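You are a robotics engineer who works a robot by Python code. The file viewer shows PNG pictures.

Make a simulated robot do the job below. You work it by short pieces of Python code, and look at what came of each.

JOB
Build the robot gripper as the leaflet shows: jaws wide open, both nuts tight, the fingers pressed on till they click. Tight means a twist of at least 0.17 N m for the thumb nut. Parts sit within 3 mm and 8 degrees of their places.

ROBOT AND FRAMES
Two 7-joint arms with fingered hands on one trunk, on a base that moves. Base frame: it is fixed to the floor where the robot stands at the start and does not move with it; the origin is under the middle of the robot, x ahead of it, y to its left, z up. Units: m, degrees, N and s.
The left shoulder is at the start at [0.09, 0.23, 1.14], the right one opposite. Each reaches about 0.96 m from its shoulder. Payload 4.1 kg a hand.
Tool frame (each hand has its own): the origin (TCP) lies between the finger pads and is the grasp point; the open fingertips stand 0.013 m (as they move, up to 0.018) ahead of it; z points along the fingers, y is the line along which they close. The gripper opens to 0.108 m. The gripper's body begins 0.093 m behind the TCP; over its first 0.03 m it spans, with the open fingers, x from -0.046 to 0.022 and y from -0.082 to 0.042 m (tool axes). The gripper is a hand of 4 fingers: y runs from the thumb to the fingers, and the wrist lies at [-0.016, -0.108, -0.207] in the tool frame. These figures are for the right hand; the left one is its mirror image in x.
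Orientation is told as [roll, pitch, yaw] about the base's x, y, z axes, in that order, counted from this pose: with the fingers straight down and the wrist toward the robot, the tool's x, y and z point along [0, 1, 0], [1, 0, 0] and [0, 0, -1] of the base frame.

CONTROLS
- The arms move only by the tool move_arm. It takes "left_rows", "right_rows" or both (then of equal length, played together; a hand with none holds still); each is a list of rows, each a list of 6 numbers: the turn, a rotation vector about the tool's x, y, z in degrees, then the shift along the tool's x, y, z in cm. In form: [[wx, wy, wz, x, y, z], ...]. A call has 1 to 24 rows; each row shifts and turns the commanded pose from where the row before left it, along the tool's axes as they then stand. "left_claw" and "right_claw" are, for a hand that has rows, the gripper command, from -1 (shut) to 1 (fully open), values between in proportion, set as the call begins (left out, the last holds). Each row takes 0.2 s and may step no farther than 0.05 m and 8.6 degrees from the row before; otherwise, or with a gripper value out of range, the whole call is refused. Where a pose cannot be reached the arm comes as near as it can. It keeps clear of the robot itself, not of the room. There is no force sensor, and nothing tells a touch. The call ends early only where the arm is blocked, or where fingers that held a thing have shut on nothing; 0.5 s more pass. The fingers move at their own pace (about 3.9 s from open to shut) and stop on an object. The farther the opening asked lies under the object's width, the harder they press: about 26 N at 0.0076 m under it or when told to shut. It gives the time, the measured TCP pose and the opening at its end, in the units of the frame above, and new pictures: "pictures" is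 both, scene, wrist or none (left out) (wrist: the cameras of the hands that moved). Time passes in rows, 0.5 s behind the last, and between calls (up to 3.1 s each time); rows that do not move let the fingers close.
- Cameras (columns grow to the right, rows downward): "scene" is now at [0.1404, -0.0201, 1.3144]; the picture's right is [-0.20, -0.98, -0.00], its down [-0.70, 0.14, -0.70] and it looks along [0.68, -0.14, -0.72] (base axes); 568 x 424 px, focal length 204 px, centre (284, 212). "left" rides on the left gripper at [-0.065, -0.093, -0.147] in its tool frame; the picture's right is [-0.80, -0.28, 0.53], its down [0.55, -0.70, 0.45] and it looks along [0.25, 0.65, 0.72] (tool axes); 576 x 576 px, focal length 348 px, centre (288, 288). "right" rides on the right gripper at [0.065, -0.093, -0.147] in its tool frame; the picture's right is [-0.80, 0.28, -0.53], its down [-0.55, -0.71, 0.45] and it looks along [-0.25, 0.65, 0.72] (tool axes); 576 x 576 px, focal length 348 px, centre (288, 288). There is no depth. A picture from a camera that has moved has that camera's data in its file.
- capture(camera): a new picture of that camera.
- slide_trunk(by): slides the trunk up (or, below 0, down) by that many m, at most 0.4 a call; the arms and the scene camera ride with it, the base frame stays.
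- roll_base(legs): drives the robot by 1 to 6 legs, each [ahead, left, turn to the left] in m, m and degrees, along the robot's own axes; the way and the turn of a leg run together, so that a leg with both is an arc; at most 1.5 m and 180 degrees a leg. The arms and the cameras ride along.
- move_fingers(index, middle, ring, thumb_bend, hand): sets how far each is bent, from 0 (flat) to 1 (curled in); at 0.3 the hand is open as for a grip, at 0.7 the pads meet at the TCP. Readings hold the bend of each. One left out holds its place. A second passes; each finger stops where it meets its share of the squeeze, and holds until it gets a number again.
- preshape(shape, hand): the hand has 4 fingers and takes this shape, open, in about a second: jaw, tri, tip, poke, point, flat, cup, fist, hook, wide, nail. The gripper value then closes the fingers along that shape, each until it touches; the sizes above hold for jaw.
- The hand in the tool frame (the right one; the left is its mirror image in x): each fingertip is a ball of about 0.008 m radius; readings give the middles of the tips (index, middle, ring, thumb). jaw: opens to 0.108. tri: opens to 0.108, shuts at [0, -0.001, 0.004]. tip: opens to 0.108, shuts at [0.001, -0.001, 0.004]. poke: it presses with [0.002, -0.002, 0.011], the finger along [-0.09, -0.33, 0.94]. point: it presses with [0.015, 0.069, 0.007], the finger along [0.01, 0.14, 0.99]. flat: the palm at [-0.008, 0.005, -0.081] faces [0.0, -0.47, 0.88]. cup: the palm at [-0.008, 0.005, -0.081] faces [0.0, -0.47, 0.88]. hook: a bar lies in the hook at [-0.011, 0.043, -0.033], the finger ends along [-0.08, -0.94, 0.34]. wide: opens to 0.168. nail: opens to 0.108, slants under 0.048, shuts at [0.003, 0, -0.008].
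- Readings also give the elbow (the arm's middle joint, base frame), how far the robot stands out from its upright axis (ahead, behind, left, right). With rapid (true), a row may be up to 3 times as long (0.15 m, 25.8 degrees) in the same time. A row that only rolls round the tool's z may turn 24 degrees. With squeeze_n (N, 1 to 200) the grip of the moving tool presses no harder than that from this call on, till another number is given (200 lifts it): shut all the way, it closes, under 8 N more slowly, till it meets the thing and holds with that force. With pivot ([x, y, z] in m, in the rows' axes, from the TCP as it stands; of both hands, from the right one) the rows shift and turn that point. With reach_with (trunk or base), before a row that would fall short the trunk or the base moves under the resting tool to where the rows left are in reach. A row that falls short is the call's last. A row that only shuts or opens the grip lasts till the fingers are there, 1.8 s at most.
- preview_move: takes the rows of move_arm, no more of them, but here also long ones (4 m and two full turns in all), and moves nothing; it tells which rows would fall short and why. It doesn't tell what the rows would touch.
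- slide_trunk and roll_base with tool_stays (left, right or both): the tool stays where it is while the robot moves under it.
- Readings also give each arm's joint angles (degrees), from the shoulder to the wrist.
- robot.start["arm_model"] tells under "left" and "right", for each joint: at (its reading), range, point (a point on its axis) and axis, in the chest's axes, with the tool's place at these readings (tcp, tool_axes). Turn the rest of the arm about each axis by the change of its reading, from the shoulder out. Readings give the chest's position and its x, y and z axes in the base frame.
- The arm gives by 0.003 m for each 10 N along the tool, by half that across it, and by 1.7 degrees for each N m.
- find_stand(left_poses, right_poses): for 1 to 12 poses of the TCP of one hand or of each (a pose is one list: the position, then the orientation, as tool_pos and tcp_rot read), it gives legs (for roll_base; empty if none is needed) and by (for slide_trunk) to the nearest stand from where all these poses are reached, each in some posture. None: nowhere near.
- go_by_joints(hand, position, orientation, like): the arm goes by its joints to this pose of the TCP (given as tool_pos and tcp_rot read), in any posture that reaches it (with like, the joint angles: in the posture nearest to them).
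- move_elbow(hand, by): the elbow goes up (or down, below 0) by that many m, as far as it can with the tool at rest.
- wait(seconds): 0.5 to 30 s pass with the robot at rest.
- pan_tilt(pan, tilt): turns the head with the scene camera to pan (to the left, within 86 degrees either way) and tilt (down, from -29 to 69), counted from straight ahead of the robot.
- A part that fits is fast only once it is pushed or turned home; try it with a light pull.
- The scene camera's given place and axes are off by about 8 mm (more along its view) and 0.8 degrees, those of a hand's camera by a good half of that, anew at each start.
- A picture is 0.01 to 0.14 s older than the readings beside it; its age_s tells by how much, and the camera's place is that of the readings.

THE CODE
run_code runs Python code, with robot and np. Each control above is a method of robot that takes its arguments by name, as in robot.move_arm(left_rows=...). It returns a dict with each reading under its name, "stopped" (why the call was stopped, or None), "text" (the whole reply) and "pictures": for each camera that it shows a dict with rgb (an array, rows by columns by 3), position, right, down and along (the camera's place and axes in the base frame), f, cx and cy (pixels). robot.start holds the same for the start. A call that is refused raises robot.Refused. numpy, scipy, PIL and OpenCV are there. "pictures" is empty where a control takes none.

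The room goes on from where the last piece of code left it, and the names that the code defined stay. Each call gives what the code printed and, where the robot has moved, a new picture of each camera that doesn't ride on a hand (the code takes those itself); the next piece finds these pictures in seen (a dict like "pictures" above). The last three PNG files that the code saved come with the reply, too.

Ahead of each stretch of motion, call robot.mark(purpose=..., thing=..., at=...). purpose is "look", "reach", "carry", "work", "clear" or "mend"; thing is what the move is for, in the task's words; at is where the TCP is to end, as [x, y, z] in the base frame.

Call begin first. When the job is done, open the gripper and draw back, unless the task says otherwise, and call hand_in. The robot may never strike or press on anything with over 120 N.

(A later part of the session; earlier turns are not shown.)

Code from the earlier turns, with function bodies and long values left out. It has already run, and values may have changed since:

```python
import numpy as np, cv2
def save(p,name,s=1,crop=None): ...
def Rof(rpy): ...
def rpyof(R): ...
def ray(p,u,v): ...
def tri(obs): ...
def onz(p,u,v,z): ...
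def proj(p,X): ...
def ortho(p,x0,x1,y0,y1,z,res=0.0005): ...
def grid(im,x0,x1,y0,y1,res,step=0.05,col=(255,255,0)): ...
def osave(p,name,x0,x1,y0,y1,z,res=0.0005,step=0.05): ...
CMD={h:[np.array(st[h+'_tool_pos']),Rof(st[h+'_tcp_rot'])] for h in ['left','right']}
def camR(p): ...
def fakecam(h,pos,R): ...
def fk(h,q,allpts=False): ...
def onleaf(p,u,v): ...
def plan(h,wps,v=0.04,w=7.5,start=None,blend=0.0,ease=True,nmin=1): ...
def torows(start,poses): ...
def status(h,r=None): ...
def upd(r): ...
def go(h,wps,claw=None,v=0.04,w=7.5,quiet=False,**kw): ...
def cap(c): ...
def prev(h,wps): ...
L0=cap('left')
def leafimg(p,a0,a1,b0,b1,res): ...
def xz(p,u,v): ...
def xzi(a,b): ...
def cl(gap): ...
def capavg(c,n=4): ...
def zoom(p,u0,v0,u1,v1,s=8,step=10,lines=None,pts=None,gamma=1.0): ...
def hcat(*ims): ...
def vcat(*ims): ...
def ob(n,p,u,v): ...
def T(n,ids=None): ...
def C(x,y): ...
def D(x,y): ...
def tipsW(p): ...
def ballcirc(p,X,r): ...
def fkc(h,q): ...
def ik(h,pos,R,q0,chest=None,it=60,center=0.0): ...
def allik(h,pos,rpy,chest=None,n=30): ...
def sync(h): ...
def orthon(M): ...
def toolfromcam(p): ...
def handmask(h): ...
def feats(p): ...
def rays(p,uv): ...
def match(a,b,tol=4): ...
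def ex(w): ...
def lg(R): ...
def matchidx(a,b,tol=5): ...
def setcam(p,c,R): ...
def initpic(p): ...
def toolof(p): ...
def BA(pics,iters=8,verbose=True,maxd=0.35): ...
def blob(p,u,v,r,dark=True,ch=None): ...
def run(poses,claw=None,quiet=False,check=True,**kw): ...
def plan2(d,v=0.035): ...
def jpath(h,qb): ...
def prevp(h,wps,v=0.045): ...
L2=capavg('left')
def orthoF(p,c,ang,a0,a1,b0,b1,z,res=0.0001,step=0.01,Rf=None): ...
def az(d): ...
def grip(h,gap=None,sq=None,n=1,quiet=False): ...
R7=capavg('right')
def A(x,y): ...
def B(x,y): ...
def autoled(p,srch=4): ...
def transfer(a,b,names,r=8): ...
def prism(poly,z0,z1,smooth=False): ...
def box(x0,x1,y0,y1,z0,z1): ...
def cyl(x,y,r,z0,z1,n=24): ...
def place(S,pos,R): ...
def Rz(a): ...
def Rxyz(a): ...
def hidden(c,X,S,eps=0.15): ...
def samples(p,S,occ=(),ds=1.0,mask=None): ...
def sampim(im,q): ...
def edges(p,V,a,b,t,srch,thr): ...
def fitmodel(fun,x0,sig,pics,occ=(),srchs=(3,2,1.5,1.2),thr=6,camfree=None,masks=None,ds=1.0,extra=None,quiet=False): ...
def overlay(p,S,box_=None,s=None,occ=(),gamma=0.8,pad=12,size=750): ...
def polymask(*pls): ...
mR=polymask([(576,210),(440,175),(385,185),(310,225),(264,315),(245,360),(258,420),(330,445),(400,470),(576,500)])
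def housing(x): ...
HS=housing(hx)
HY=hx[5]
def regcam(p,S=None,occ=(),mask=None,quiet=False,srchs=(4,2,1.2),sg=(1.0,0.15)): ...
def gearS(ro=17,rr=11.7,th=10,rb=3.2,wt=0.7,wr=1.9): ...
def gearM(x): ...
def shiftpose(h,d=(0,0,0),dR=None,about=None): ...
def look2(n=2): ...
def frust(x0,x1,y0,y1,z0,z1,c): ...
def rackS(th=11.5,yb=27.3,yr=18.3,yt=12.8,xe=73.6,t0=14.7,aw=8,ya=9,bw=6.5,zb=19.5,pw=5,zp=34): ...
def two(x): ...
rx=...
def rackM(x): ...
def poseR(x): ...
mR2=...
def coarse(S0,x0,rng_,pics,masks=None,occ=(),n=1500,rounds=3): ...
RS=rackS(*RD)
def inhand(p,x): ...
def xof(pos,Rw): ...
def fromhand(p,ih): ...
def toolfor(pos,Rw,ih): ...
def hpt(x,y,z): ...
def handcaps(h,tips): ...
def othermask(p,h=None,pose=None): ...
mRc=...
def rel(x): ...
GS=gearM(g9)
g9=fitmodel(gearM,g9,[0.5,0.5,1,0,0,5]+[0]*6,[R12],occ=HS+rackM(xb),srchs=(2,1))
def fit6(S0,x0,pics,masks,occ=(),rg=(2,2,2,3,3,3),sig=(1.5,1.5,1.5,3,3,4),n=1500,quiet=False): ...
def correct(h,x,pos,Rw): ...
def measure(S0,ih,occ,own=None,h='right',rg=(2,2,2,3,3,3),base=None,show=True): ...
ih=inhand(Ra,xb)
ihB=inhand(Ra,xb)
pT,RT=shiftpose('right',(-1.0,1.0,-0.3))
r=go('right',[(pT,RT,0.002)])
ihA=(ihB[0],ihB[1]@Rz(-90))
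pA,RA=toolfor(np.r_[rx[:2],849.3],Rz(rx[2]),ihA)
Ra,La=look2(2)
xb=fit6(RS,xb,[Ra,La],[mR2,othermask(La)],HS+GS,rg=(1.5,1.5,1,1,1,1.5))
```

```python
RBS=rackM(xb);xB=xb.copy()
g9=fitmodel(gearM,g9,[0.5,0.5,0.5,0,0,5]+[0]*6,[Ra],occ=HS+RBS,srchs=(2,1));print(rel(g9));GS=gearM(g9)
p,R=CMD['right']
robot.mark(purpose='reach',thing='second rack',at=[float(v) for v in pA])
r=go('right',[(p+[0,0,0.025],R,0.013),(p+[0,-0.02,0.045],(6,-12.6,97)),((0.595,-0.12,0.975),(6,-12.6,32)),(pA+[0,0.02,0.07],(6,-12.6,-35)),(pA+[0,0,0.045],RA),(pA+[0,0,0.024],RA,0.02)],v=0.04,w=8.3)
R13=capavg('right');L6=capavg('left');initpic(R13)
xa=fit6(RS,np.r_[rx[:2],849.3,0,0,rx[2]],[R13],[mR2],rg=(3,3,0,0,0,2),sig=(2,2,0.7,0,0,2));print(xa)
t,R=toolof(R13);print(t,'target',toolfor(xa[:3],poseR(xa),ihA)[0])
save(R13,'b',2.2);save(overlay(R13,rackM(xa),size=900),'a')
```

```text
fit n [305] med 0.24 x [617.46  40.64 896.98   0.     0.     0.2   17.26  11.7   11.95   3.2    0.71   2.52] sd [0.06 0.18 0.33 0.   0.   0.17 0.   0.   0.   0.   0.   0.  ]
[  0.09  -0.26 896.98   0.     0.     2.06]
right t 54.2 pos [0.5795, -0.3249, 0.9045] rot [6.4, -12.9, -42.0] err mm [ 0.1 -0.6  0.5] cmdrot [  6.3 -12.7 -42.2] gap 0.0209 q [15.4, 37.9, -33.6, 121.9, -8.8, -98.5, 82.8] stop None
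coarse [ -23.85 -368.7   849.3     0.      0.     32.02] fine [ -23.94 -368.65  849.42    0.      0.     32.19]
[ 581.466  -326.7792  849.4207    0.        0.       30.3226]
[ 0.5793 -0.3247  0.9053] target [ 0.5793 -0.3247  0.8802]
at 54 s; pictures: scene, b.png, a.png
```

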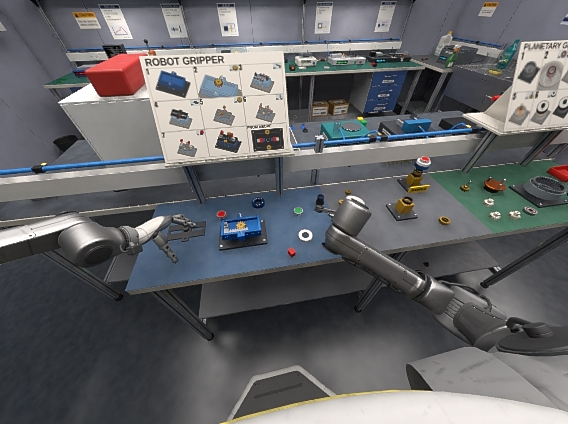

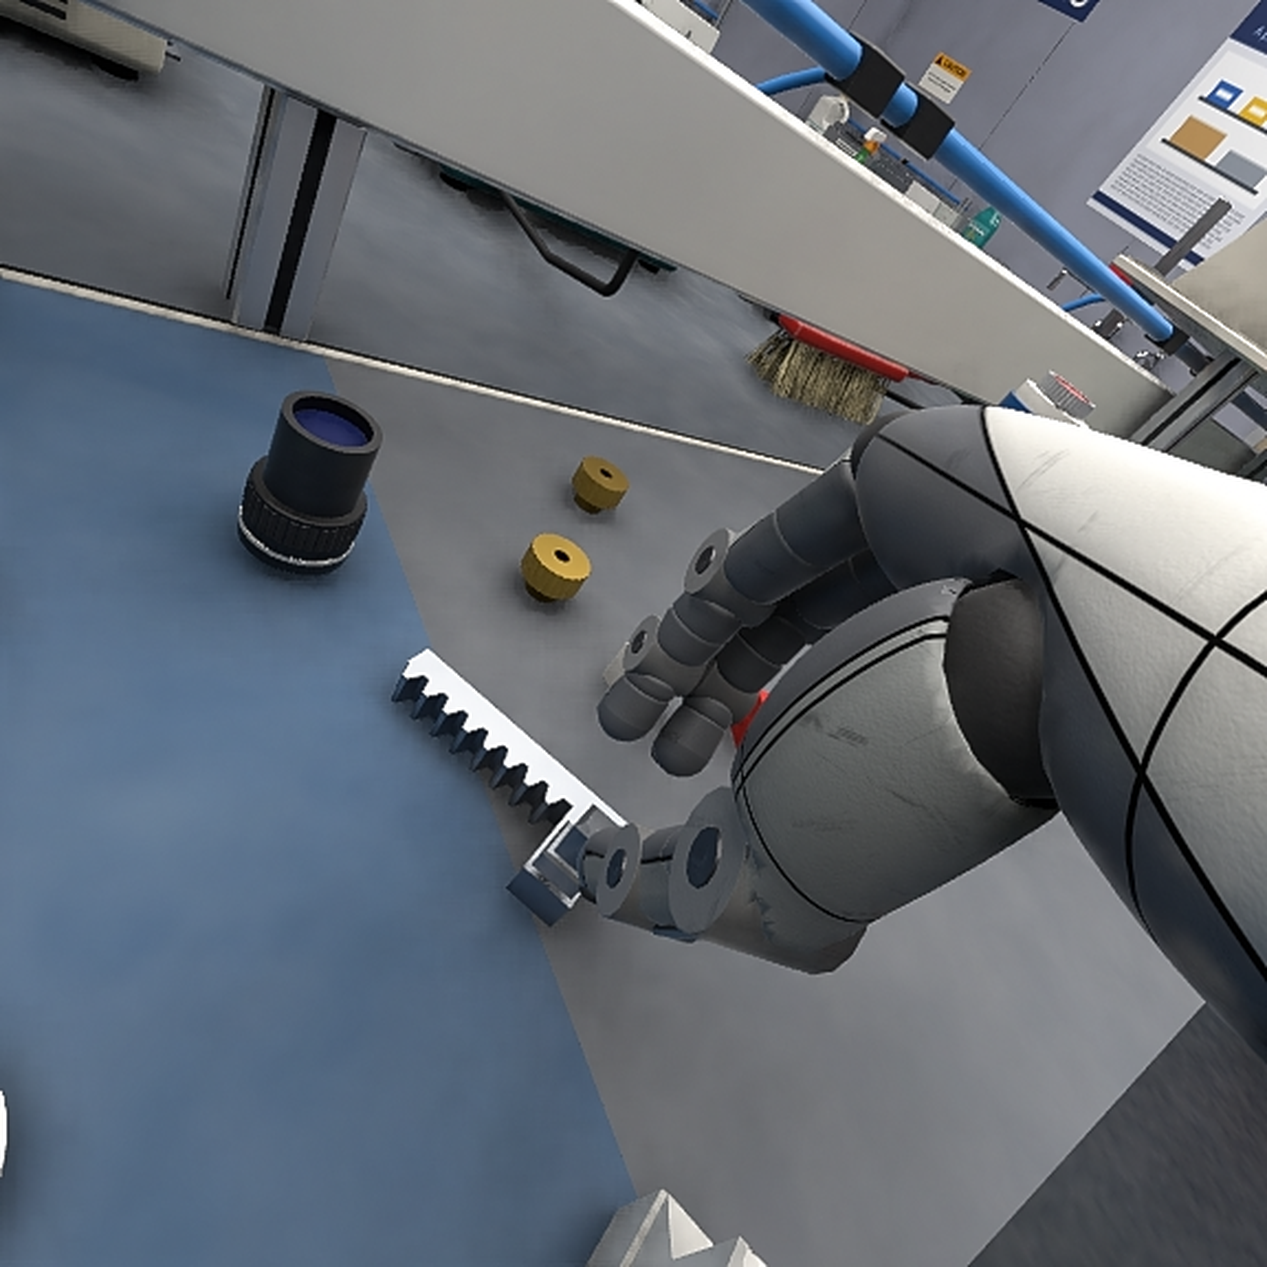

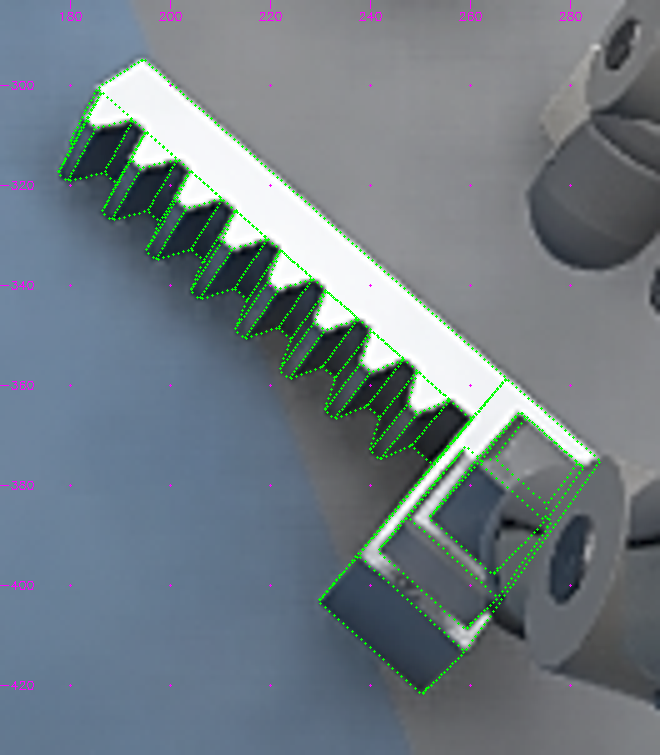

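```python
p1,Rn=shiftpose('right',(0,0,-24.8))
r=go('right',[(p1,Rn,0.01)])
r=grip('right',sq=14)
Ra=capavg('right',2);x0=fromhand(Ra,ihA);xa1=fit6(RS,x0,[Ra],[mRc],rg=(2,2,1,4,4,8),n=2500);print(xa1)
robot.mark(purpose='carry',thing='second rack',at=[0.616,-0.009,0.928])
p1,Rn=shiftpose('right',(0,0,14))
r=go('right',[(p1,Rn,0.007)]);print(r['right_fingertips'])
Rb_=capavg('right',2);x0=fromhand(Rb_,inhand(Ra,xa1));xa2=fit6(RS,x0,[Rb_],[mRc],rg=(2,2,1,5,5,6),n=2500);print(xa2)
save(hcat(overlay(Ra,rackM(xa1),size=800,pad=25),overlay(Rb_,rackM(xa2),size=800,pad=25)),'a')
```

```text
right t 56.1 pos [0.5792, -0.3239, 0.8809] rot [6.3, -12.8, -42.5] err mm [-0.2  0.4  1.7] cmdrot [  6.3 -12.7 -42.2] gap 0.0209 q [14.1, 37.4, -35.1, 119.3, -10.5, -95.9, 84.8] stop None
right t 58.6 pos [0.5794, -0.3251, 0.8799] rot [6.3, -12.8, -42.5] err mm [-0.  -0.8  0.7] cmdrot [  6.3 -12.7 -42.2] gap 0.003 q [13.9, 37.5, -35.0, 119.3, -10.5, -95.6, 84.8] stop None
[[0.0093, 0.0056, 0.0038], [-0.01, 0.0093, 0.0042], [-0.0273, -0.0052, -0.0715], [0.0003, -0.0091, 0.0035]] [0.71, 0.69, 1.0, 0.68]
coarse [ -25.21 -370.47  849.78   -1.11   -0.21   23.78] fine [ -25.68 -369.77  850.44   -0.3     0.23   23.55]
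[ 579.6867 -327.8364  850.4436   -0.3008    0.2251   21.6826]
right t 59.5 pos [0.5786, -0.325, 0.8947] rot [6.4, -12.7, -42.5] err mm [-0.8 -0.7  1.5] cmdrot [  6.3 -12.7 -42.2] gap 0.003 q [14.8, 37.6, -34.1, 120.8, -9.5, -97.6, 83.6] stop None
[[0.0093, 0.0056, 0.0038], [-0.0092, 0.0098, 0.0047], [-0.0273, -0.0052, -0.0715], [0.0003, -0.0091, 0.0035]]
coarse [ -27.33 -369.79  864.71   -1.43    5.38   22.33] fine [ -27.66 -369.29  864.63    1.19    4.86   22.53]
[ 577.7258 -327.299   864.6275    1.186     4.8559   20.6648]
at 59 s; pictures: scene, a.png
```

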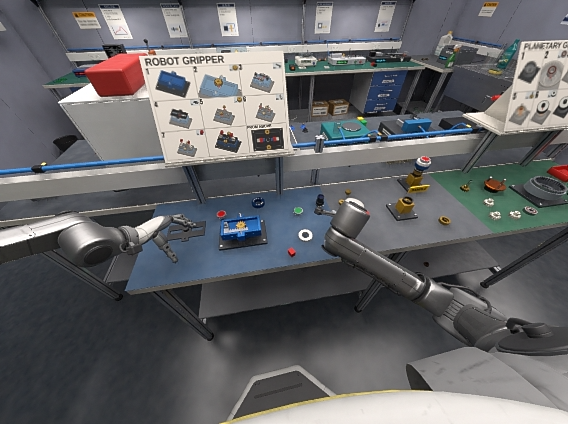

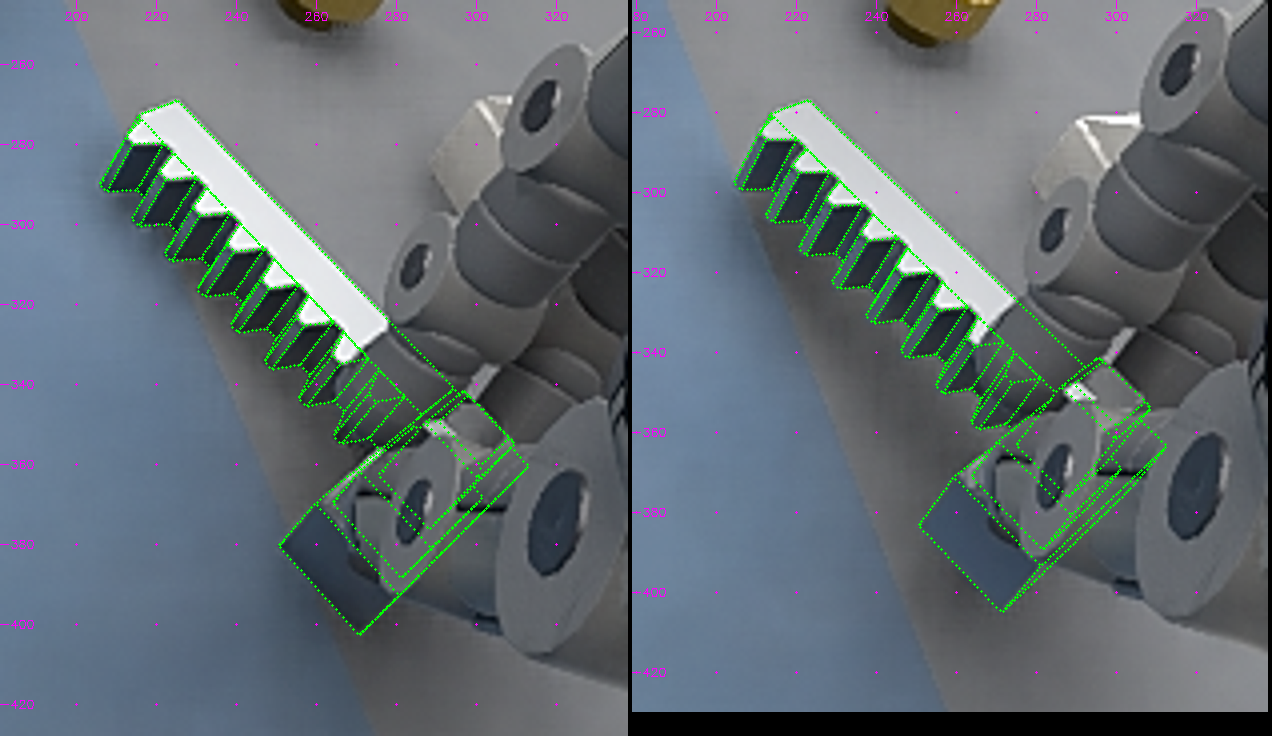

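```python
ih=inhand(Rb_,xa2)
pT,RT=toolfor(hpt(0,-50,925),Rz(HY+90),ih);print(pT,rpyof(RT))
p,R=CMD['right']
def mix(Ra,Rb,t): return Ra@ex(lg(Ra.T@Rb)*t)
r=go('right',[(p+[0,0.005,0.045],R),((0.59,-0.22,0.975),mix(R,RT,0.45)),(pT+[-0.004,-0.03,0.02],RT),(pT,RT,0.018)],v=0.035);print(r['right_fingertips'])
xa,Ra,La=measure(RS,ih,GS+RBS,rg=(4,4,2,8,8,6))
```

```text
[ 0.6122 -0.0094  0.9551] [  8.7422 -17.0933  24.34  ]
right t 62.8 pos [0.6114, -0.0079, 0.9553] rot [8.9, -16.8, 24.4] err mm [-0.8  1.5  0.2] cmdrot [  8.7 -17.1  24.3] gap 0.0024 q [35.0, 30.4, -49.0, 119.7, 15.8, -67.4, 50.8] stop None
[[0.0093, 0.0056, 0.0038], [-0.0113, 0.0088, 0.0047], [-0.0273, -0.0052, -0.0715], [0.0005, -0.0085, 0.0035]]
expected [ -0.25 -48.96 925.29  -0.04   0.3   90.18]
rigid    [ -0.31 -48.85 924.78  -0.1    0.22  90.11]
coarse [  2.17 -50.76 924.67  -2.9    2.6   83.08] fine [  1.77 -50.81 923.95  -3.08  -0.23  82.88]
coarse [  1.73 -50.81 923.73  -3.18  -0.26  82.63] fine [  1.76 -50.84 923.85  -3.12  -0.55  82.88]
at 63 s; pictures: scene, a.png
```

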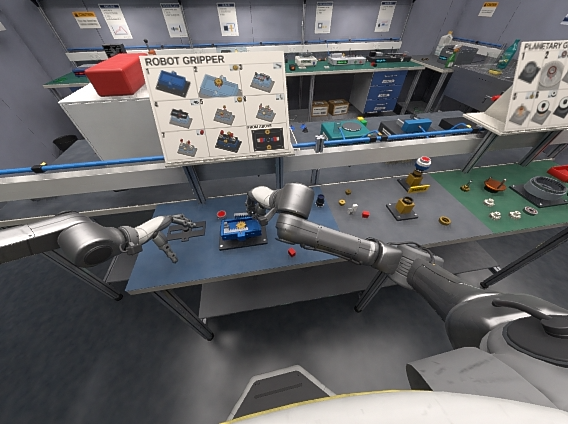

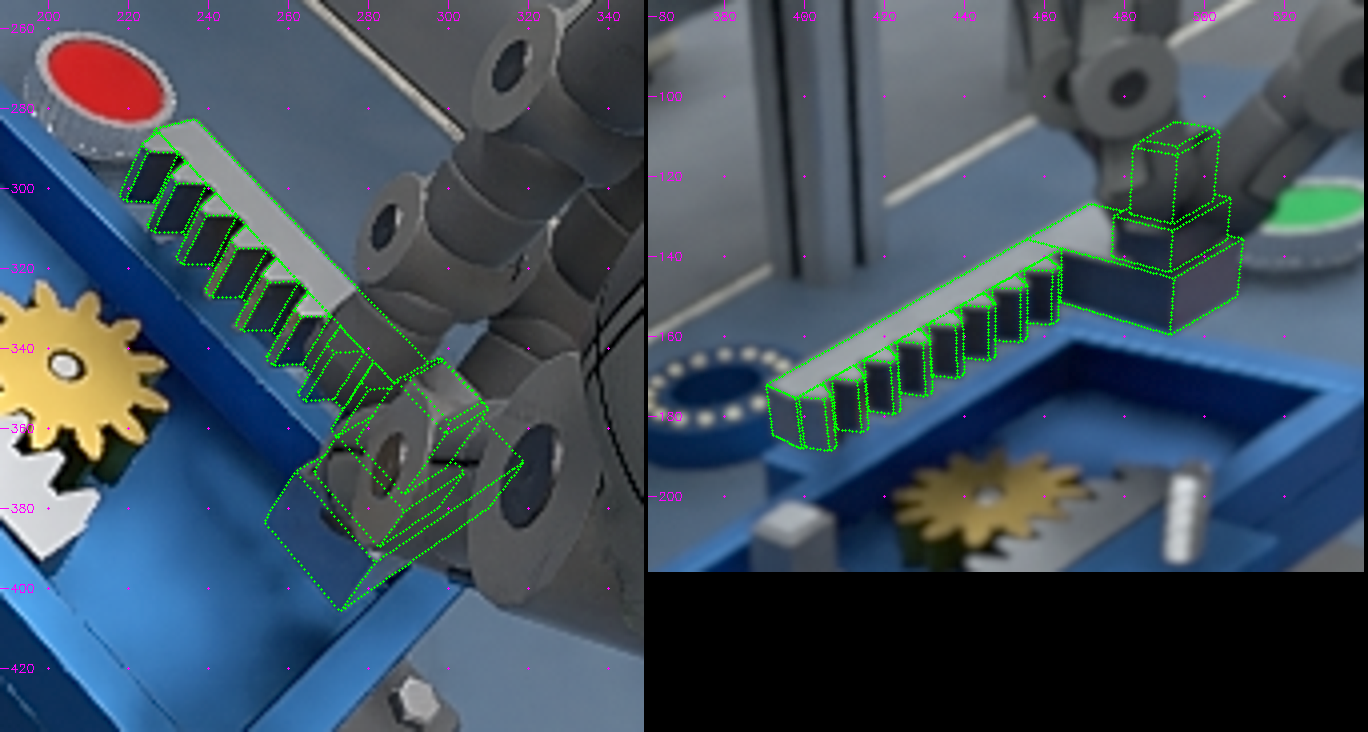

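```python
ih=inhand(Ra,xa)
pT,RT=correct('right',xa,hpt(-0.4,-49.6,912.0),Rz(HY+90));print(pT,rpyof(RT))
r=go('right',[(pT+[0,0,0.010],RT,0.005),(pT,RT,0.005)],w=8);print(r['right_fingertips'])
xa,Ra,La=measure(RS,ih,GS+RBS,rg=(3,3,2,5,5,6))
```

```text
[ 0.6104 -0.0105  0.9434] [ 11.9663 -17.8523  30.4927]
right t 64.1 pos [0.6116, -0.01, 0.943] rot [12.0, -17.8, 30.3] err mm [ 1.2  0.5 -0.4] cmdrot [ 12.  -17.9  30.5] gap 0.0041 q [33.7, 33.4, -48.3, 118.4, 23.0, -57.7, 45.2] stop None
[[0.0093, 0.0056, 0.0038], [-0.0113, 0.0073, 0.0043], [-0.0273, -0.0052, -0.0715], [0.0012, -0.0079, 0.0016]]
expected [  0.72 -50.18 912.05   0.09  -0.2   89.7 ]
rigid    [  0.22 -49.49 910.71   0.24  -0.44  89.72]
coarse [ -1.68 -50.42 912.4   -1.13   1.81  88.88] fine [ -1.   -50.5  911.76  -0.74   0.32  89.57]
coarse [ -1.04 -50.51 911.79  -0.95   0.56  89.41] fine [ -0.95 -50.5  911.71  -0.72   0.21  89.61]
at 64 s; pictures: scene, a.png
```

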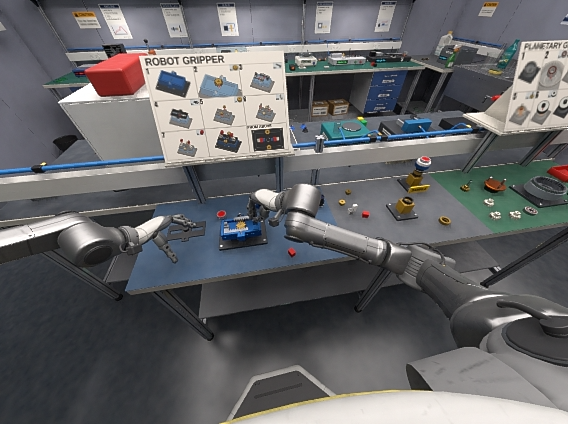

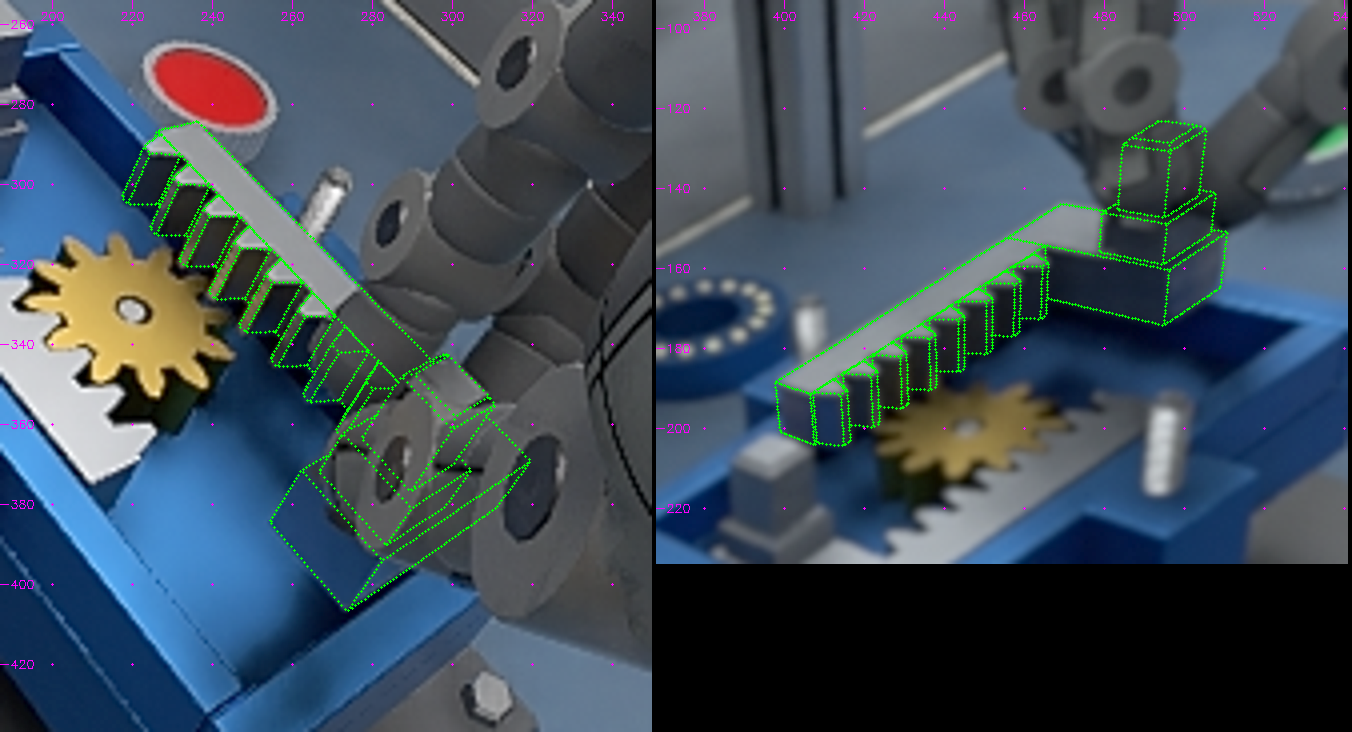

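```python
ih=inhand(Ra,xa)
pT,RT=correct('right',xa,hpt(-0.5,-49.5,910.0),Rz(HY+90))
r=go('right',[(pT,RT,0.003),(pT-[0,0,0.004],RT,0.002)],w=6);print(r['right_fingertips'])
xa,Ra,La=measure(RS,ih,GS+RBS)
```

```text
right t 65.4 pos [0.6107, -0.0093, 0.9378] rot [12.5, -18.2, 30.6] err mm [-0.1  0.7  0.1] cmdrot [ 12.5 -18.4  30.7] gap 0.0036 q [33.0, 33.5, -48.2, 117.8, 23.3, -55.9, 44.6] stop None
[[0.0093, 0.0056, 0.0038], [-0.0113, 0.0073, 0.0043], [-0.0273, -0.0052, -0.0715], [0.0012, -0.0079, 0.0016]]
expected [ -0.97 -50.07 907.01  -0.22   0.35  90.05]
rigid    [ -1.04 -49.5  906.22  -0.06   0.17  90.06]
coarse [ -0.77 -49.64 905.89  -0.56  -0.56  89.6 ] fine [ -0.88 -49.6  905.95  -0.28  -0.2   89.58]
coarse [ -0.77 -49.69 905.71  -0.08  -0.01  89.72] fine [ -0.87 -49.6  905.95  -0.28  -0.21  89.59]
at 65 s; pictures: scene, a.png
```

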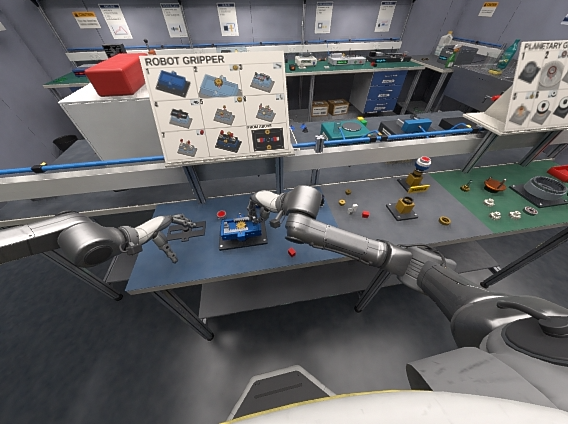

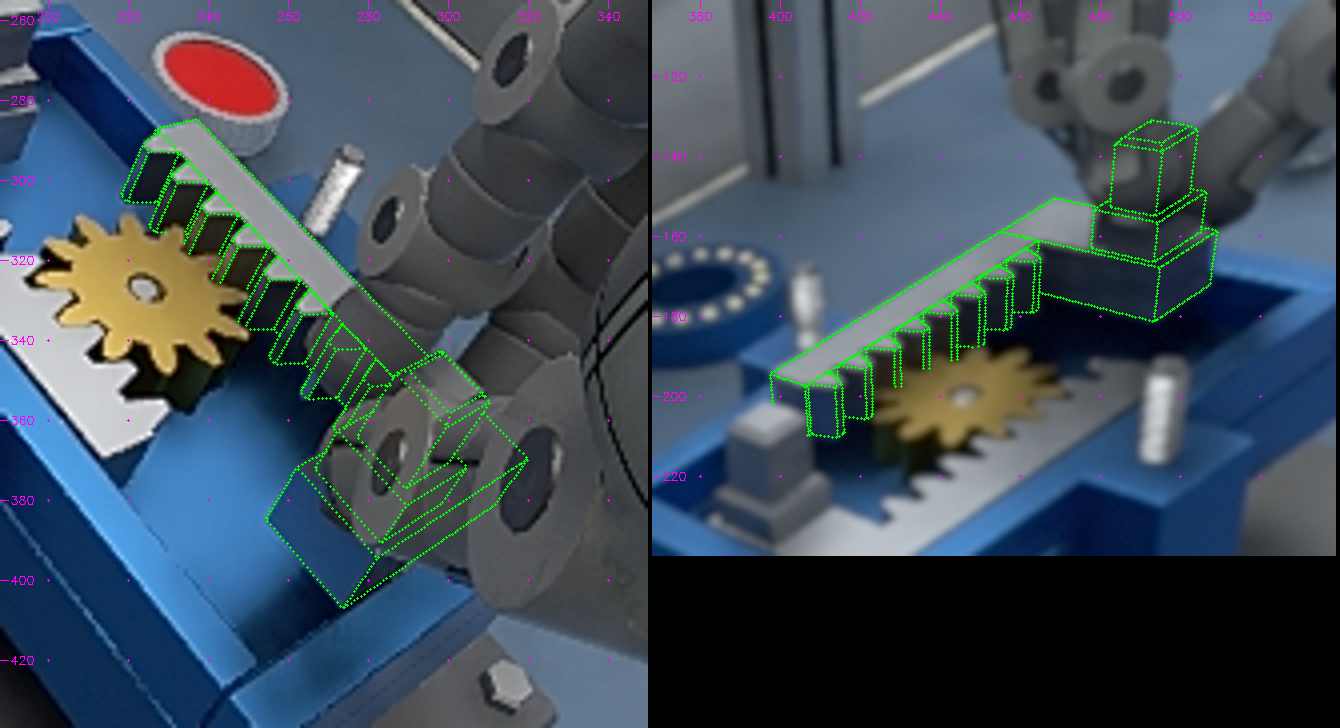

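```python
ih=inhand(Ra,xa)
pT,RT=correct('right',xa,hpt(-0.1,-50.1,896.5),Rz(HY+90))
r=go('right',[(pT,RT,0.0028)],w=6);print(r['right_fingertips'])
xa,Ra,La=measure(RS,ih,GS+RBS)
```

```text
right t 66.9 pos [0.6111, -0.0102, 0.929] rot [12.5, -18.1, 30.9] err mm [-0.5  0.5  0.8] cmdrot [ 12.9 -18.4  31. ] gap 0.0032 q [32.6, 33.5, -48.5, 116.7, 23.4, -54.5, 43.7] stop None
[[0.0093, 0.0056, 0.0038], [-0.0088, 0.0082, 0.0039], [-0.0273, -0.0052, -0.0715], [0.001, -0.0095, 0.0018]]
expected [ -0.31 -51.   898.42  -0.46   0.09  89.96]
rigid    [  0.07 -50.5  896.83  -0.39  -0.12  90.03]
coarse [  0.03 -49.91 897.94  -0.3    2.5   91.54] fine [  0.11 -49.95 897.    -0.18  -0.74  91.64]
coarse [  0.12 -49.89 897.12  -0.38  -0.39  91.4 ] fine [  0.18 -49.96 896.96  -0.21  -0.9   91.7 ]
at 67 s; pictures: scene, a.png
```

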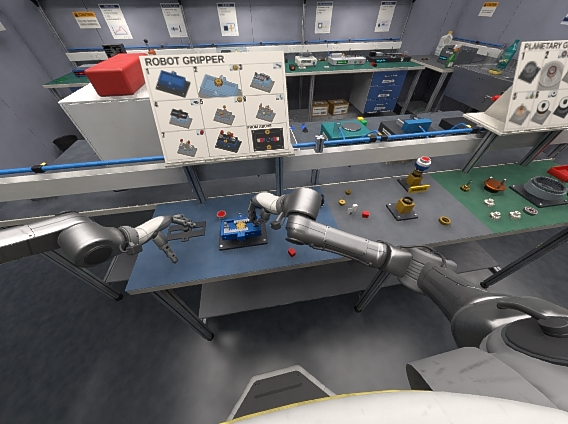

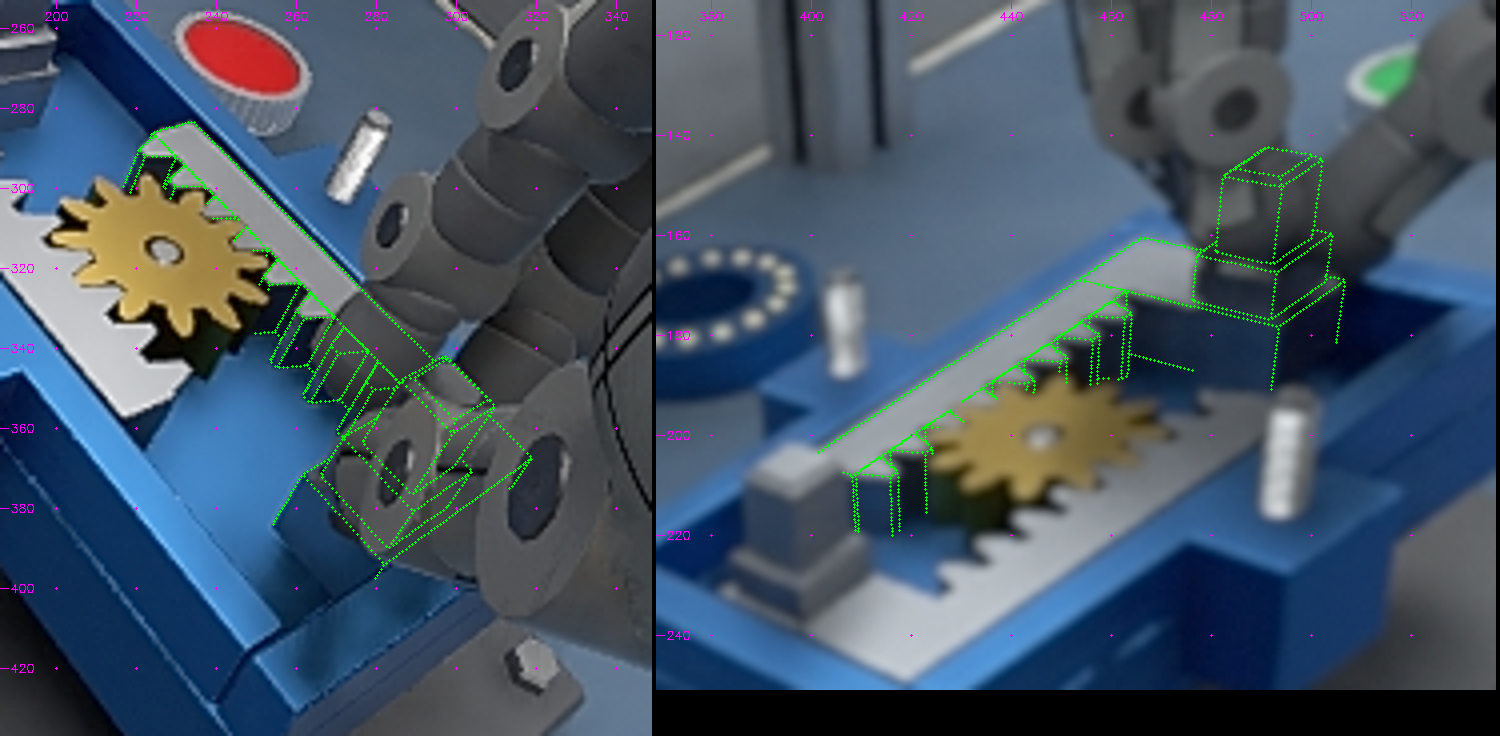

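```python
pT,RT=correct('right',xa,hpt(0.0,-50.1,896.8),ex(np.radians([-0.2,-0.7,0]))@Rz(HY+90.3))
r=go('right',[(pT,RT,0.0028)])
robot.mark(purpose='clear',thing='second rack',at=[0.585,-0.135,0.94])
grip('right',0.024)
def coverS(th=4,W=34.7,L=67.5,ll=12,lo=49.5,so=40.4,hr=3,sw=7.3,s0=16,s1=57.5,kr=9,kh=10):
    return [box(sw,W,-L,L,0,th),box(-W,-sw,-L,L,0,th),box(-sw,sw,-s0,s0,0,th),box(-sw,sw,s1,L,0,th),box(-sw,sw,-L,-s1,0,th),box(W,lo,-ll,ll,0,th),box(-lo,-W,-ll,ll,0,th),cyl(so,0,hr,th-0.01,th,12),cyl(-so,0,hr,th-0.01,th,12),cyl(0,0,kr,th,th+kh)]
h1=onz(R7,*blob(R7,273.7,200,5),0.8533);h2=onz(R7,*blob(R7,333.6,231,5),0.8533);print(h1,h2,az(h2-h1),np.linalg.norm(h2-h1))
def coverM(x): return place(coverS(*x[6:]),x[:3],poseR(x))
c0=(h1+h2)*500
mLo=polymask([(0,245),(140,194),(190,196),(262,236),(288,272),(262,300),(235,315),(255,370),(280,410),(337,490),(325,520),(0,520)])
cx=fitmodel(coverM,[c0[0],c0[1],849.3,0,0,az(h2-h1),4,34.7,67.5,12,49.5,40.4,3,7.3,16,57.5,9,10],[2,2,0.5,0,0,2,1,.5,.5,.5,.5,.2,1,1,2,2,2,3],[R7,L2,L0],masks=[mR&polymask([(298,100),(360,100),(320,190),(298,190)]),mLo,mLo],srchs=(3,2,1.5,1),thr=4)
save(hcat(overlay(R7,coverM(cx),size=900),overlay(L2,coverM(cx),size=800)),'a')
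```

```text
right t 67.6 pos [0.6111, -0.0105, 0.9292] rot [12.7, -18.2, 29.6] err mm [-0.4  0.2  1.1] cmdrot [ 13.  -18.2  29.6] gap 0.0047 q [32.0, 32.8, -48.2, 116.9, 21.9, -55.5, 44.8] stop None
right t 69.1 pos [0.6106, -0.0117, 0.9292] rot [12.7, -18.2, 29.7] err mm [-0.9 -1.   1.1] cmdrot [ 13.  -18.2  29.6] gap 0.0232 q [32.1, 32.9, -48.2, 117.0, 22.1, -55.5, 44.8] stop None
[[0.0095, 0.0194, 0.0041], [-0.0091, 0.0204, 0.0039], [-0.0264, -0.0085, -0.0597], [-0.0009, -0.0193, 0.0029]] [0.61, 0.61, 0.95, 0.61]
[0.6421 0.2493 0.8533] [0.7221 0.2484 0.8533] -0.6553319045422769 0.07999688758271611
fit n [672, 272, 0] med 0.13 x [682.54 249.61 848.69   0.     0.    -0.61   4.05  34.94  67.81  12.1   49.86  40.34   3.33   7.79  17.24  58.6    9.73  11.33] sd [0.15 0.21 0.18 0.   0.   0.08 0.14 0.1  0.22 0.25 0.19 0.18 0.32 0.11 0.41 0.36 0.2  0.37]
at 69 s; pictures: scene, a.png
```

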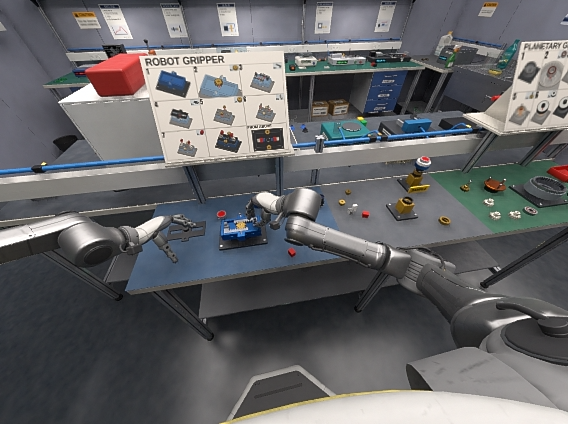

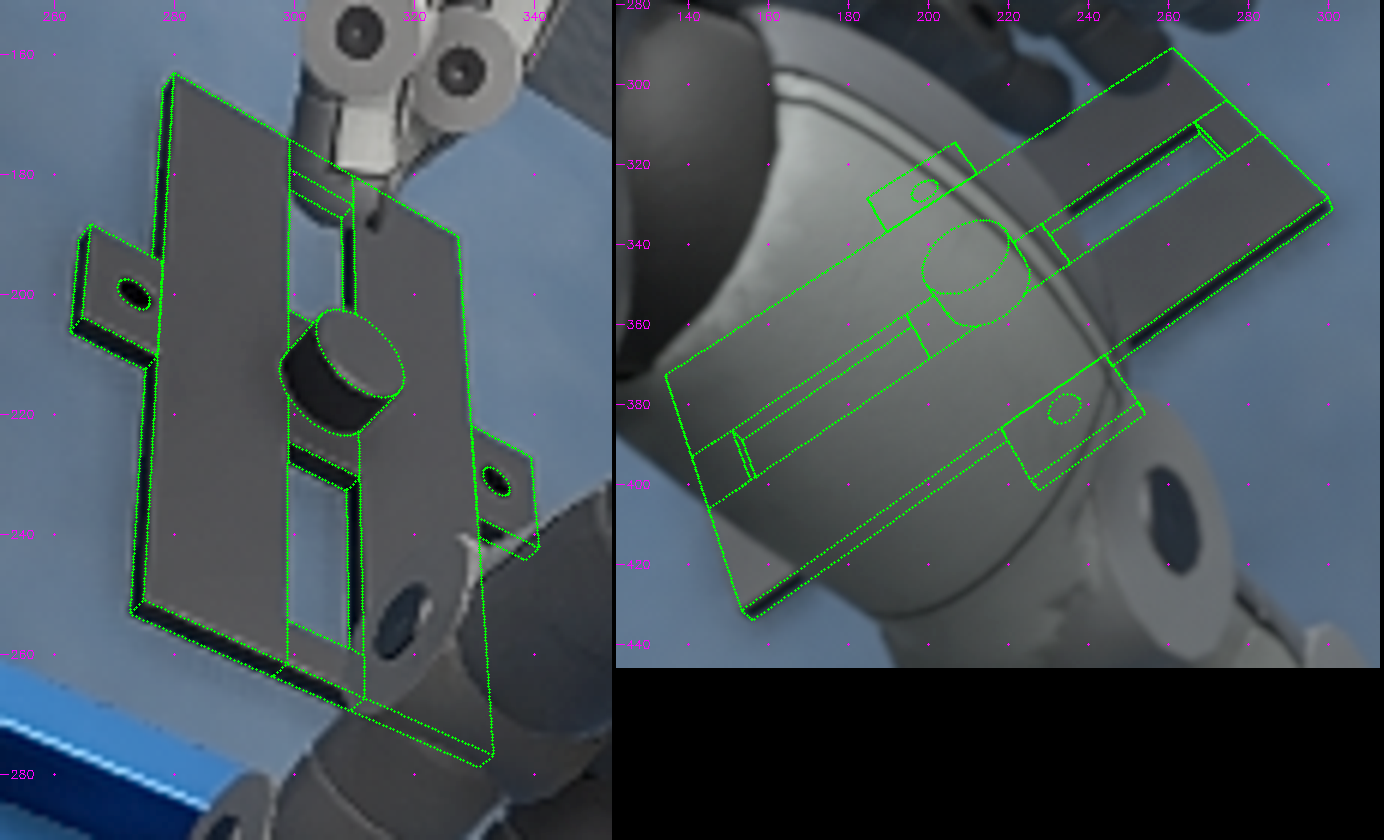

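```python
CD=cx[6:].copy();CD[-2:]=[9.9,11.7];CS=coverS(*CD)
robot.mark(purpose='reach',thing='cover',at=[0.6825,0.2496,0.865])
upd(robot.preshape(shape='tri',hand='left'))
p,R=CMD['right'];RL=Rof((0,-2.5,-15))
pl=plan2({'right':[(p+[0,0,0.025],R,0.012),(p+[0.012,-0.035,0.032],(7,-15,38)),((0.65,-0.105,0.94),(0,-12,50))],'left':[((0.672,0.247,0.91),RL),((0.6825,0.2496,0.888),RL,0.012)]},v=0.02)
r=run(pl,{'left':cl(0.036),'right':cl(0.04)});print(r['left_fingertips'])
R14,L7=look2(4);save(R14,'a',2.2);save(L7,'b',2.2)
```

```text
right t 72.5 pos [0.6496, -0.106, 0.9399] rot [0.2, -12.2, 50.0] err mm [-0.4 -1.  -0.1] cmdrot [  0. -12.  50.] gap 0.0376 q [43.6, 49.8, -52.1, 113.0, 51.4, -47.0, 17.8] stop None
left t 72.5 pos [0.6815, 0.249, 0.8875] rot [-0.1, -2.8, -15.2] err mm [-1.  -0.6 -0.5] cmdrot [  0.   -2.5 -15. ] gap 0.036 q [64.5, 63.2, -78.0, 89.9, -120.8, 37.6, -138.9] stop None
[[-0.0093, 0.0247, 0.0036], [0.0094, 0.0244, 0.0043], [0.0272, -0.0081, -0.0599], [0.0015, -0.0262, 0.0033]]
at 72 s; pictures: scene, a.png, b.png
```

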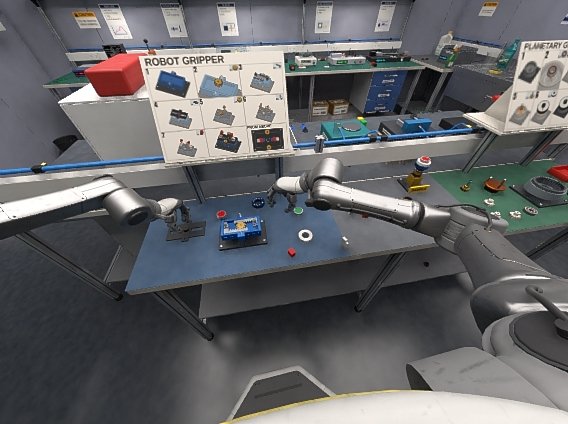

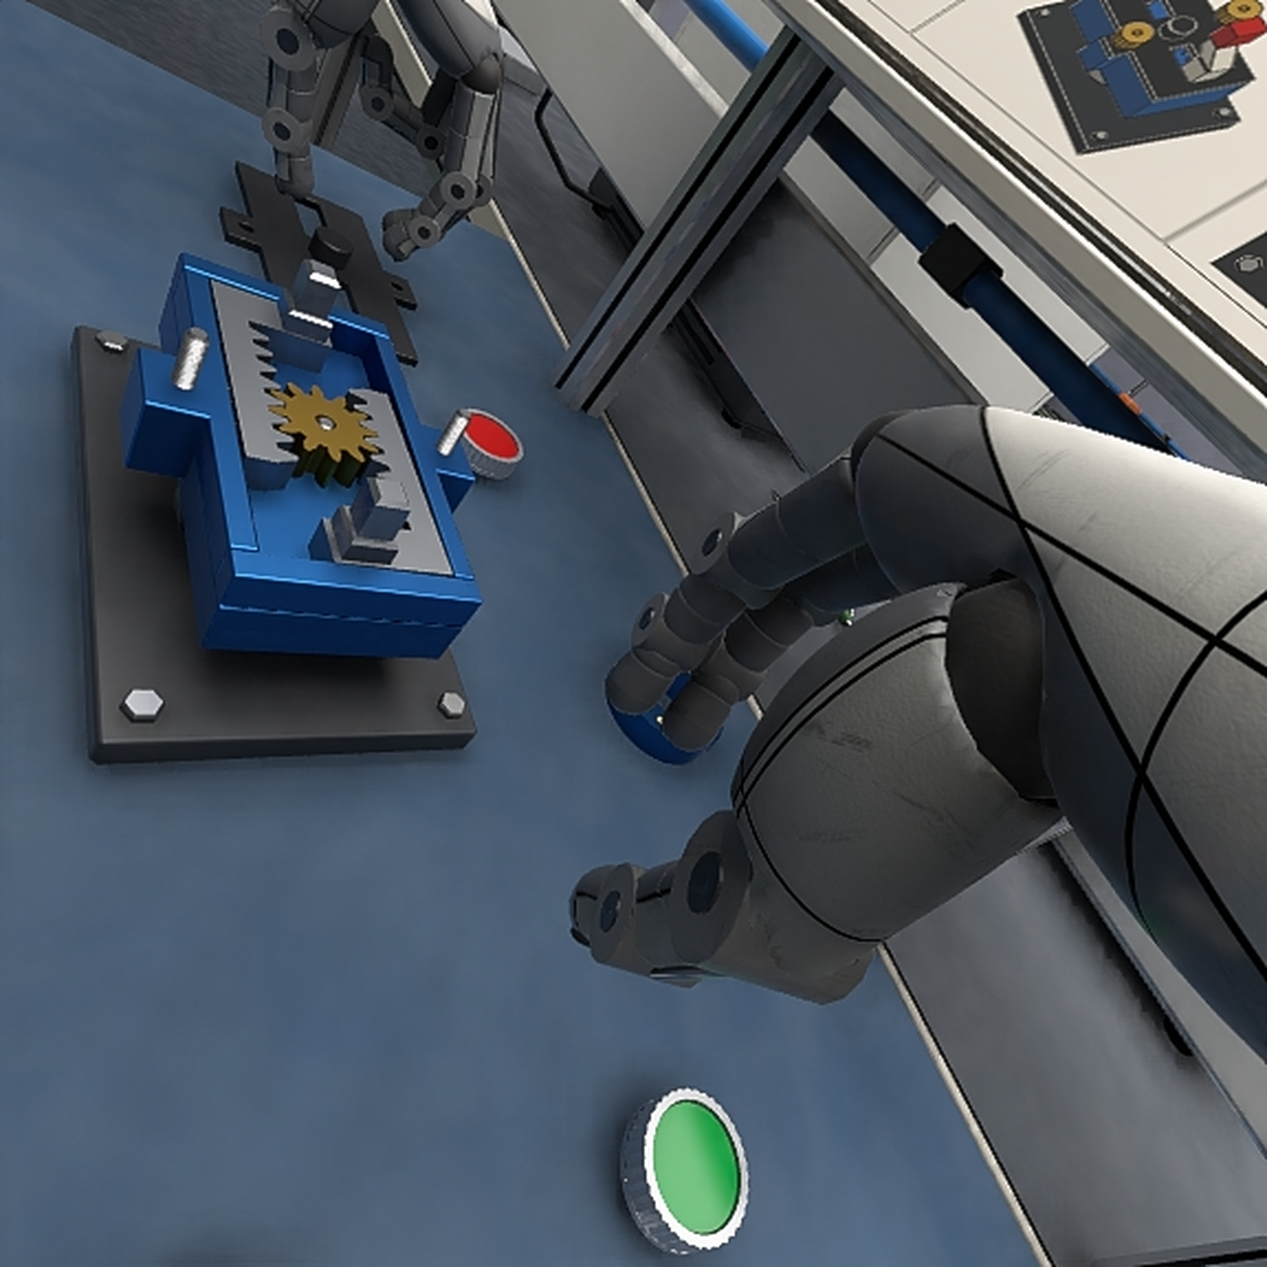

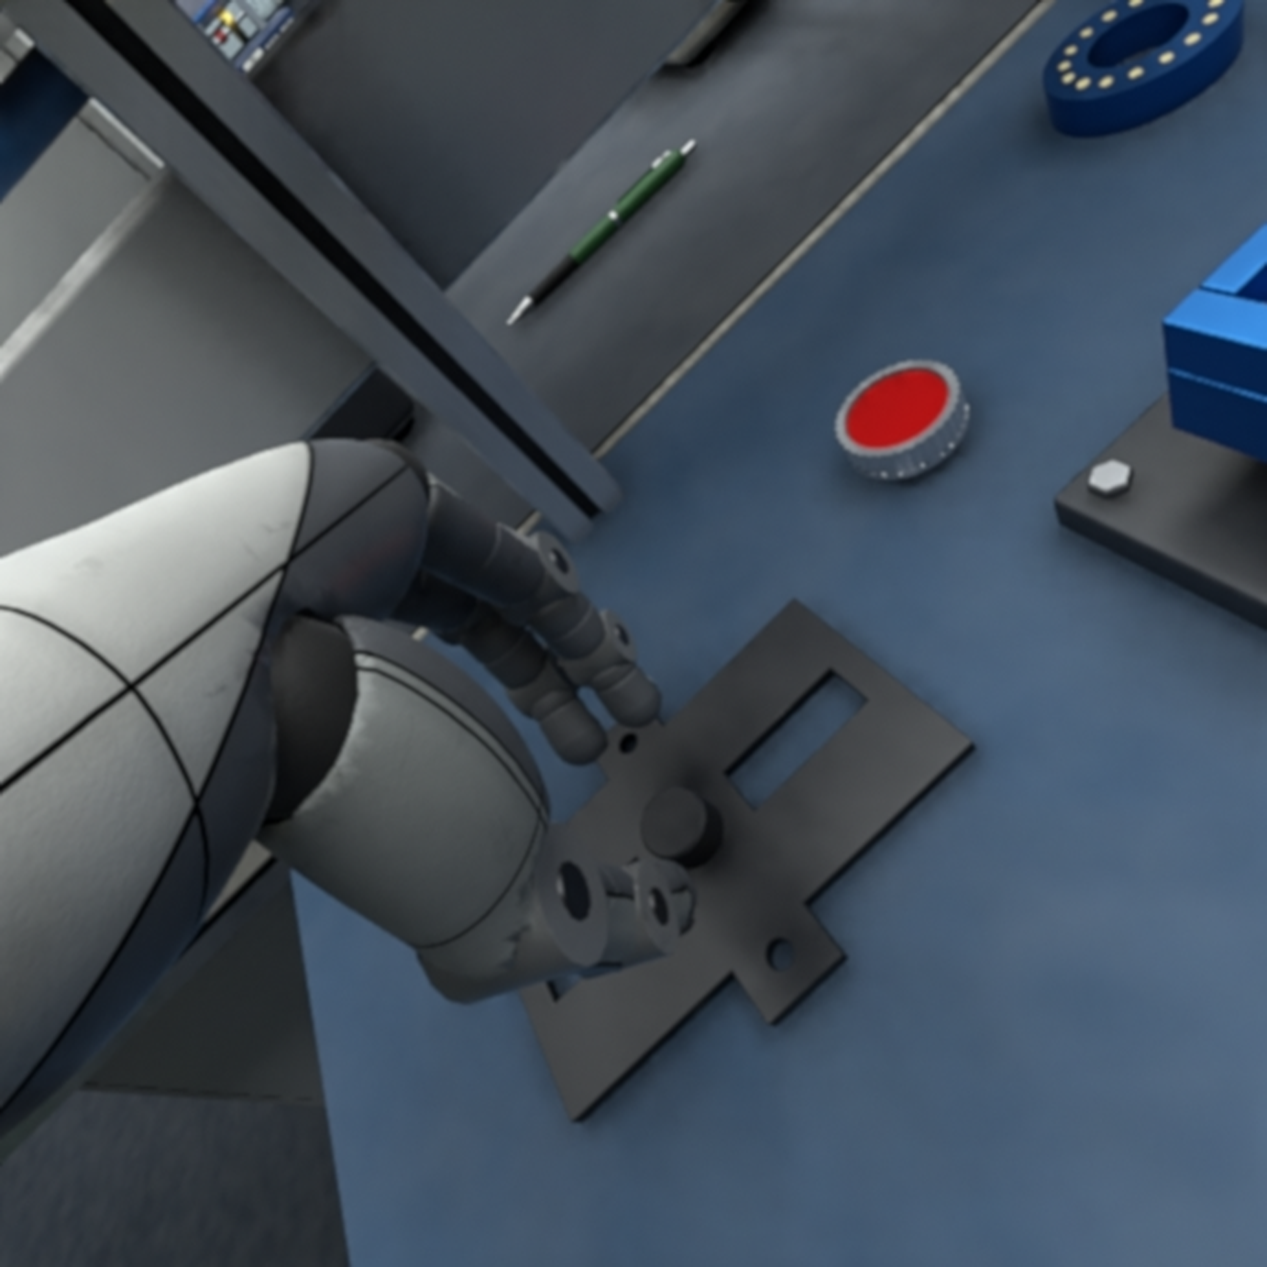

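```python
initpic(R14);initpic(L7)
regcam(R14,occ=GS+RBS+rackM(xa))
xA=fit6(RS,np.r_[hpt(0,-50,896.8),0,0,HY+90],[R14],[mR],HS+GS,rg=(1,1,0,0,0,1.5),sig=(1,1,0.3,0.3,0.3,2));RAS=rackM(xA)
xB=fit6(RS,xB,[R14],[mR],HS+GS,rg=(1,1,0,0,0,1.5),sig=(1,1,0.3,0.3,0.3,2));RBS=rackM(xB)
mLt=polymask([(0,245),(140,194),(190,196),(262,240),(303,312),(296,333),(272,350),(245,345),(252,376),(300,390),(320,405),(310,438),(205,460),(118,380),(0,520)])
xc=fit6(CS,cx[:6],[L7],[mLt],rg=(4,4,0,0,0,2),sig=(2,2,1.0,0,0,2));print(xc)
t,R=toolof(L7);print(t)
save(hcat(overlay(L7,place(CS,xc[:3],poseR(xc)),size=800),zoom(R14,110,40,230,140,7,lines=[ballcirc(R14,X,0.0075) for X in L7['tips']@R.T+t],gamma=0.7)),'a')
save(hcat(zoom(L7,230,280,340,450,6,lines=[ballcirc(L7,X,0.0075) for X in L7['tips']@R.T+t],gamma=0.7),zoom(R14,456,0,576,75,8)),'b')
```

```text
fit n [1416] med 0.35 x [0.] sd [0.]
  cam 48 [-0.27  0.07 -0.65] [ 0.   -0.02 -0.1 ]
coarse [  0.2  -50.71 896.8    0.     0.    91.36] fine [  0.41 -50.33 896.73  -0.07  -0.2   91.58]
coarse [  0.4   49.44 896.77  -0.3    0.07 -89.9 ] fine [  0.27  49.62 896.65  -0.29   0.12 -89.58]
coarse [ 58.09 210.54 848.69   0.     0.     1.24] fine [ 57.72 210.43 849.5    0.     0.     1.21]
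[681.9248 249.3427 849.5028   0.       0.      -0.6507]
[0.6817 0.2485 0.8878]
at 72 s; pictures: a.png, b.png
```

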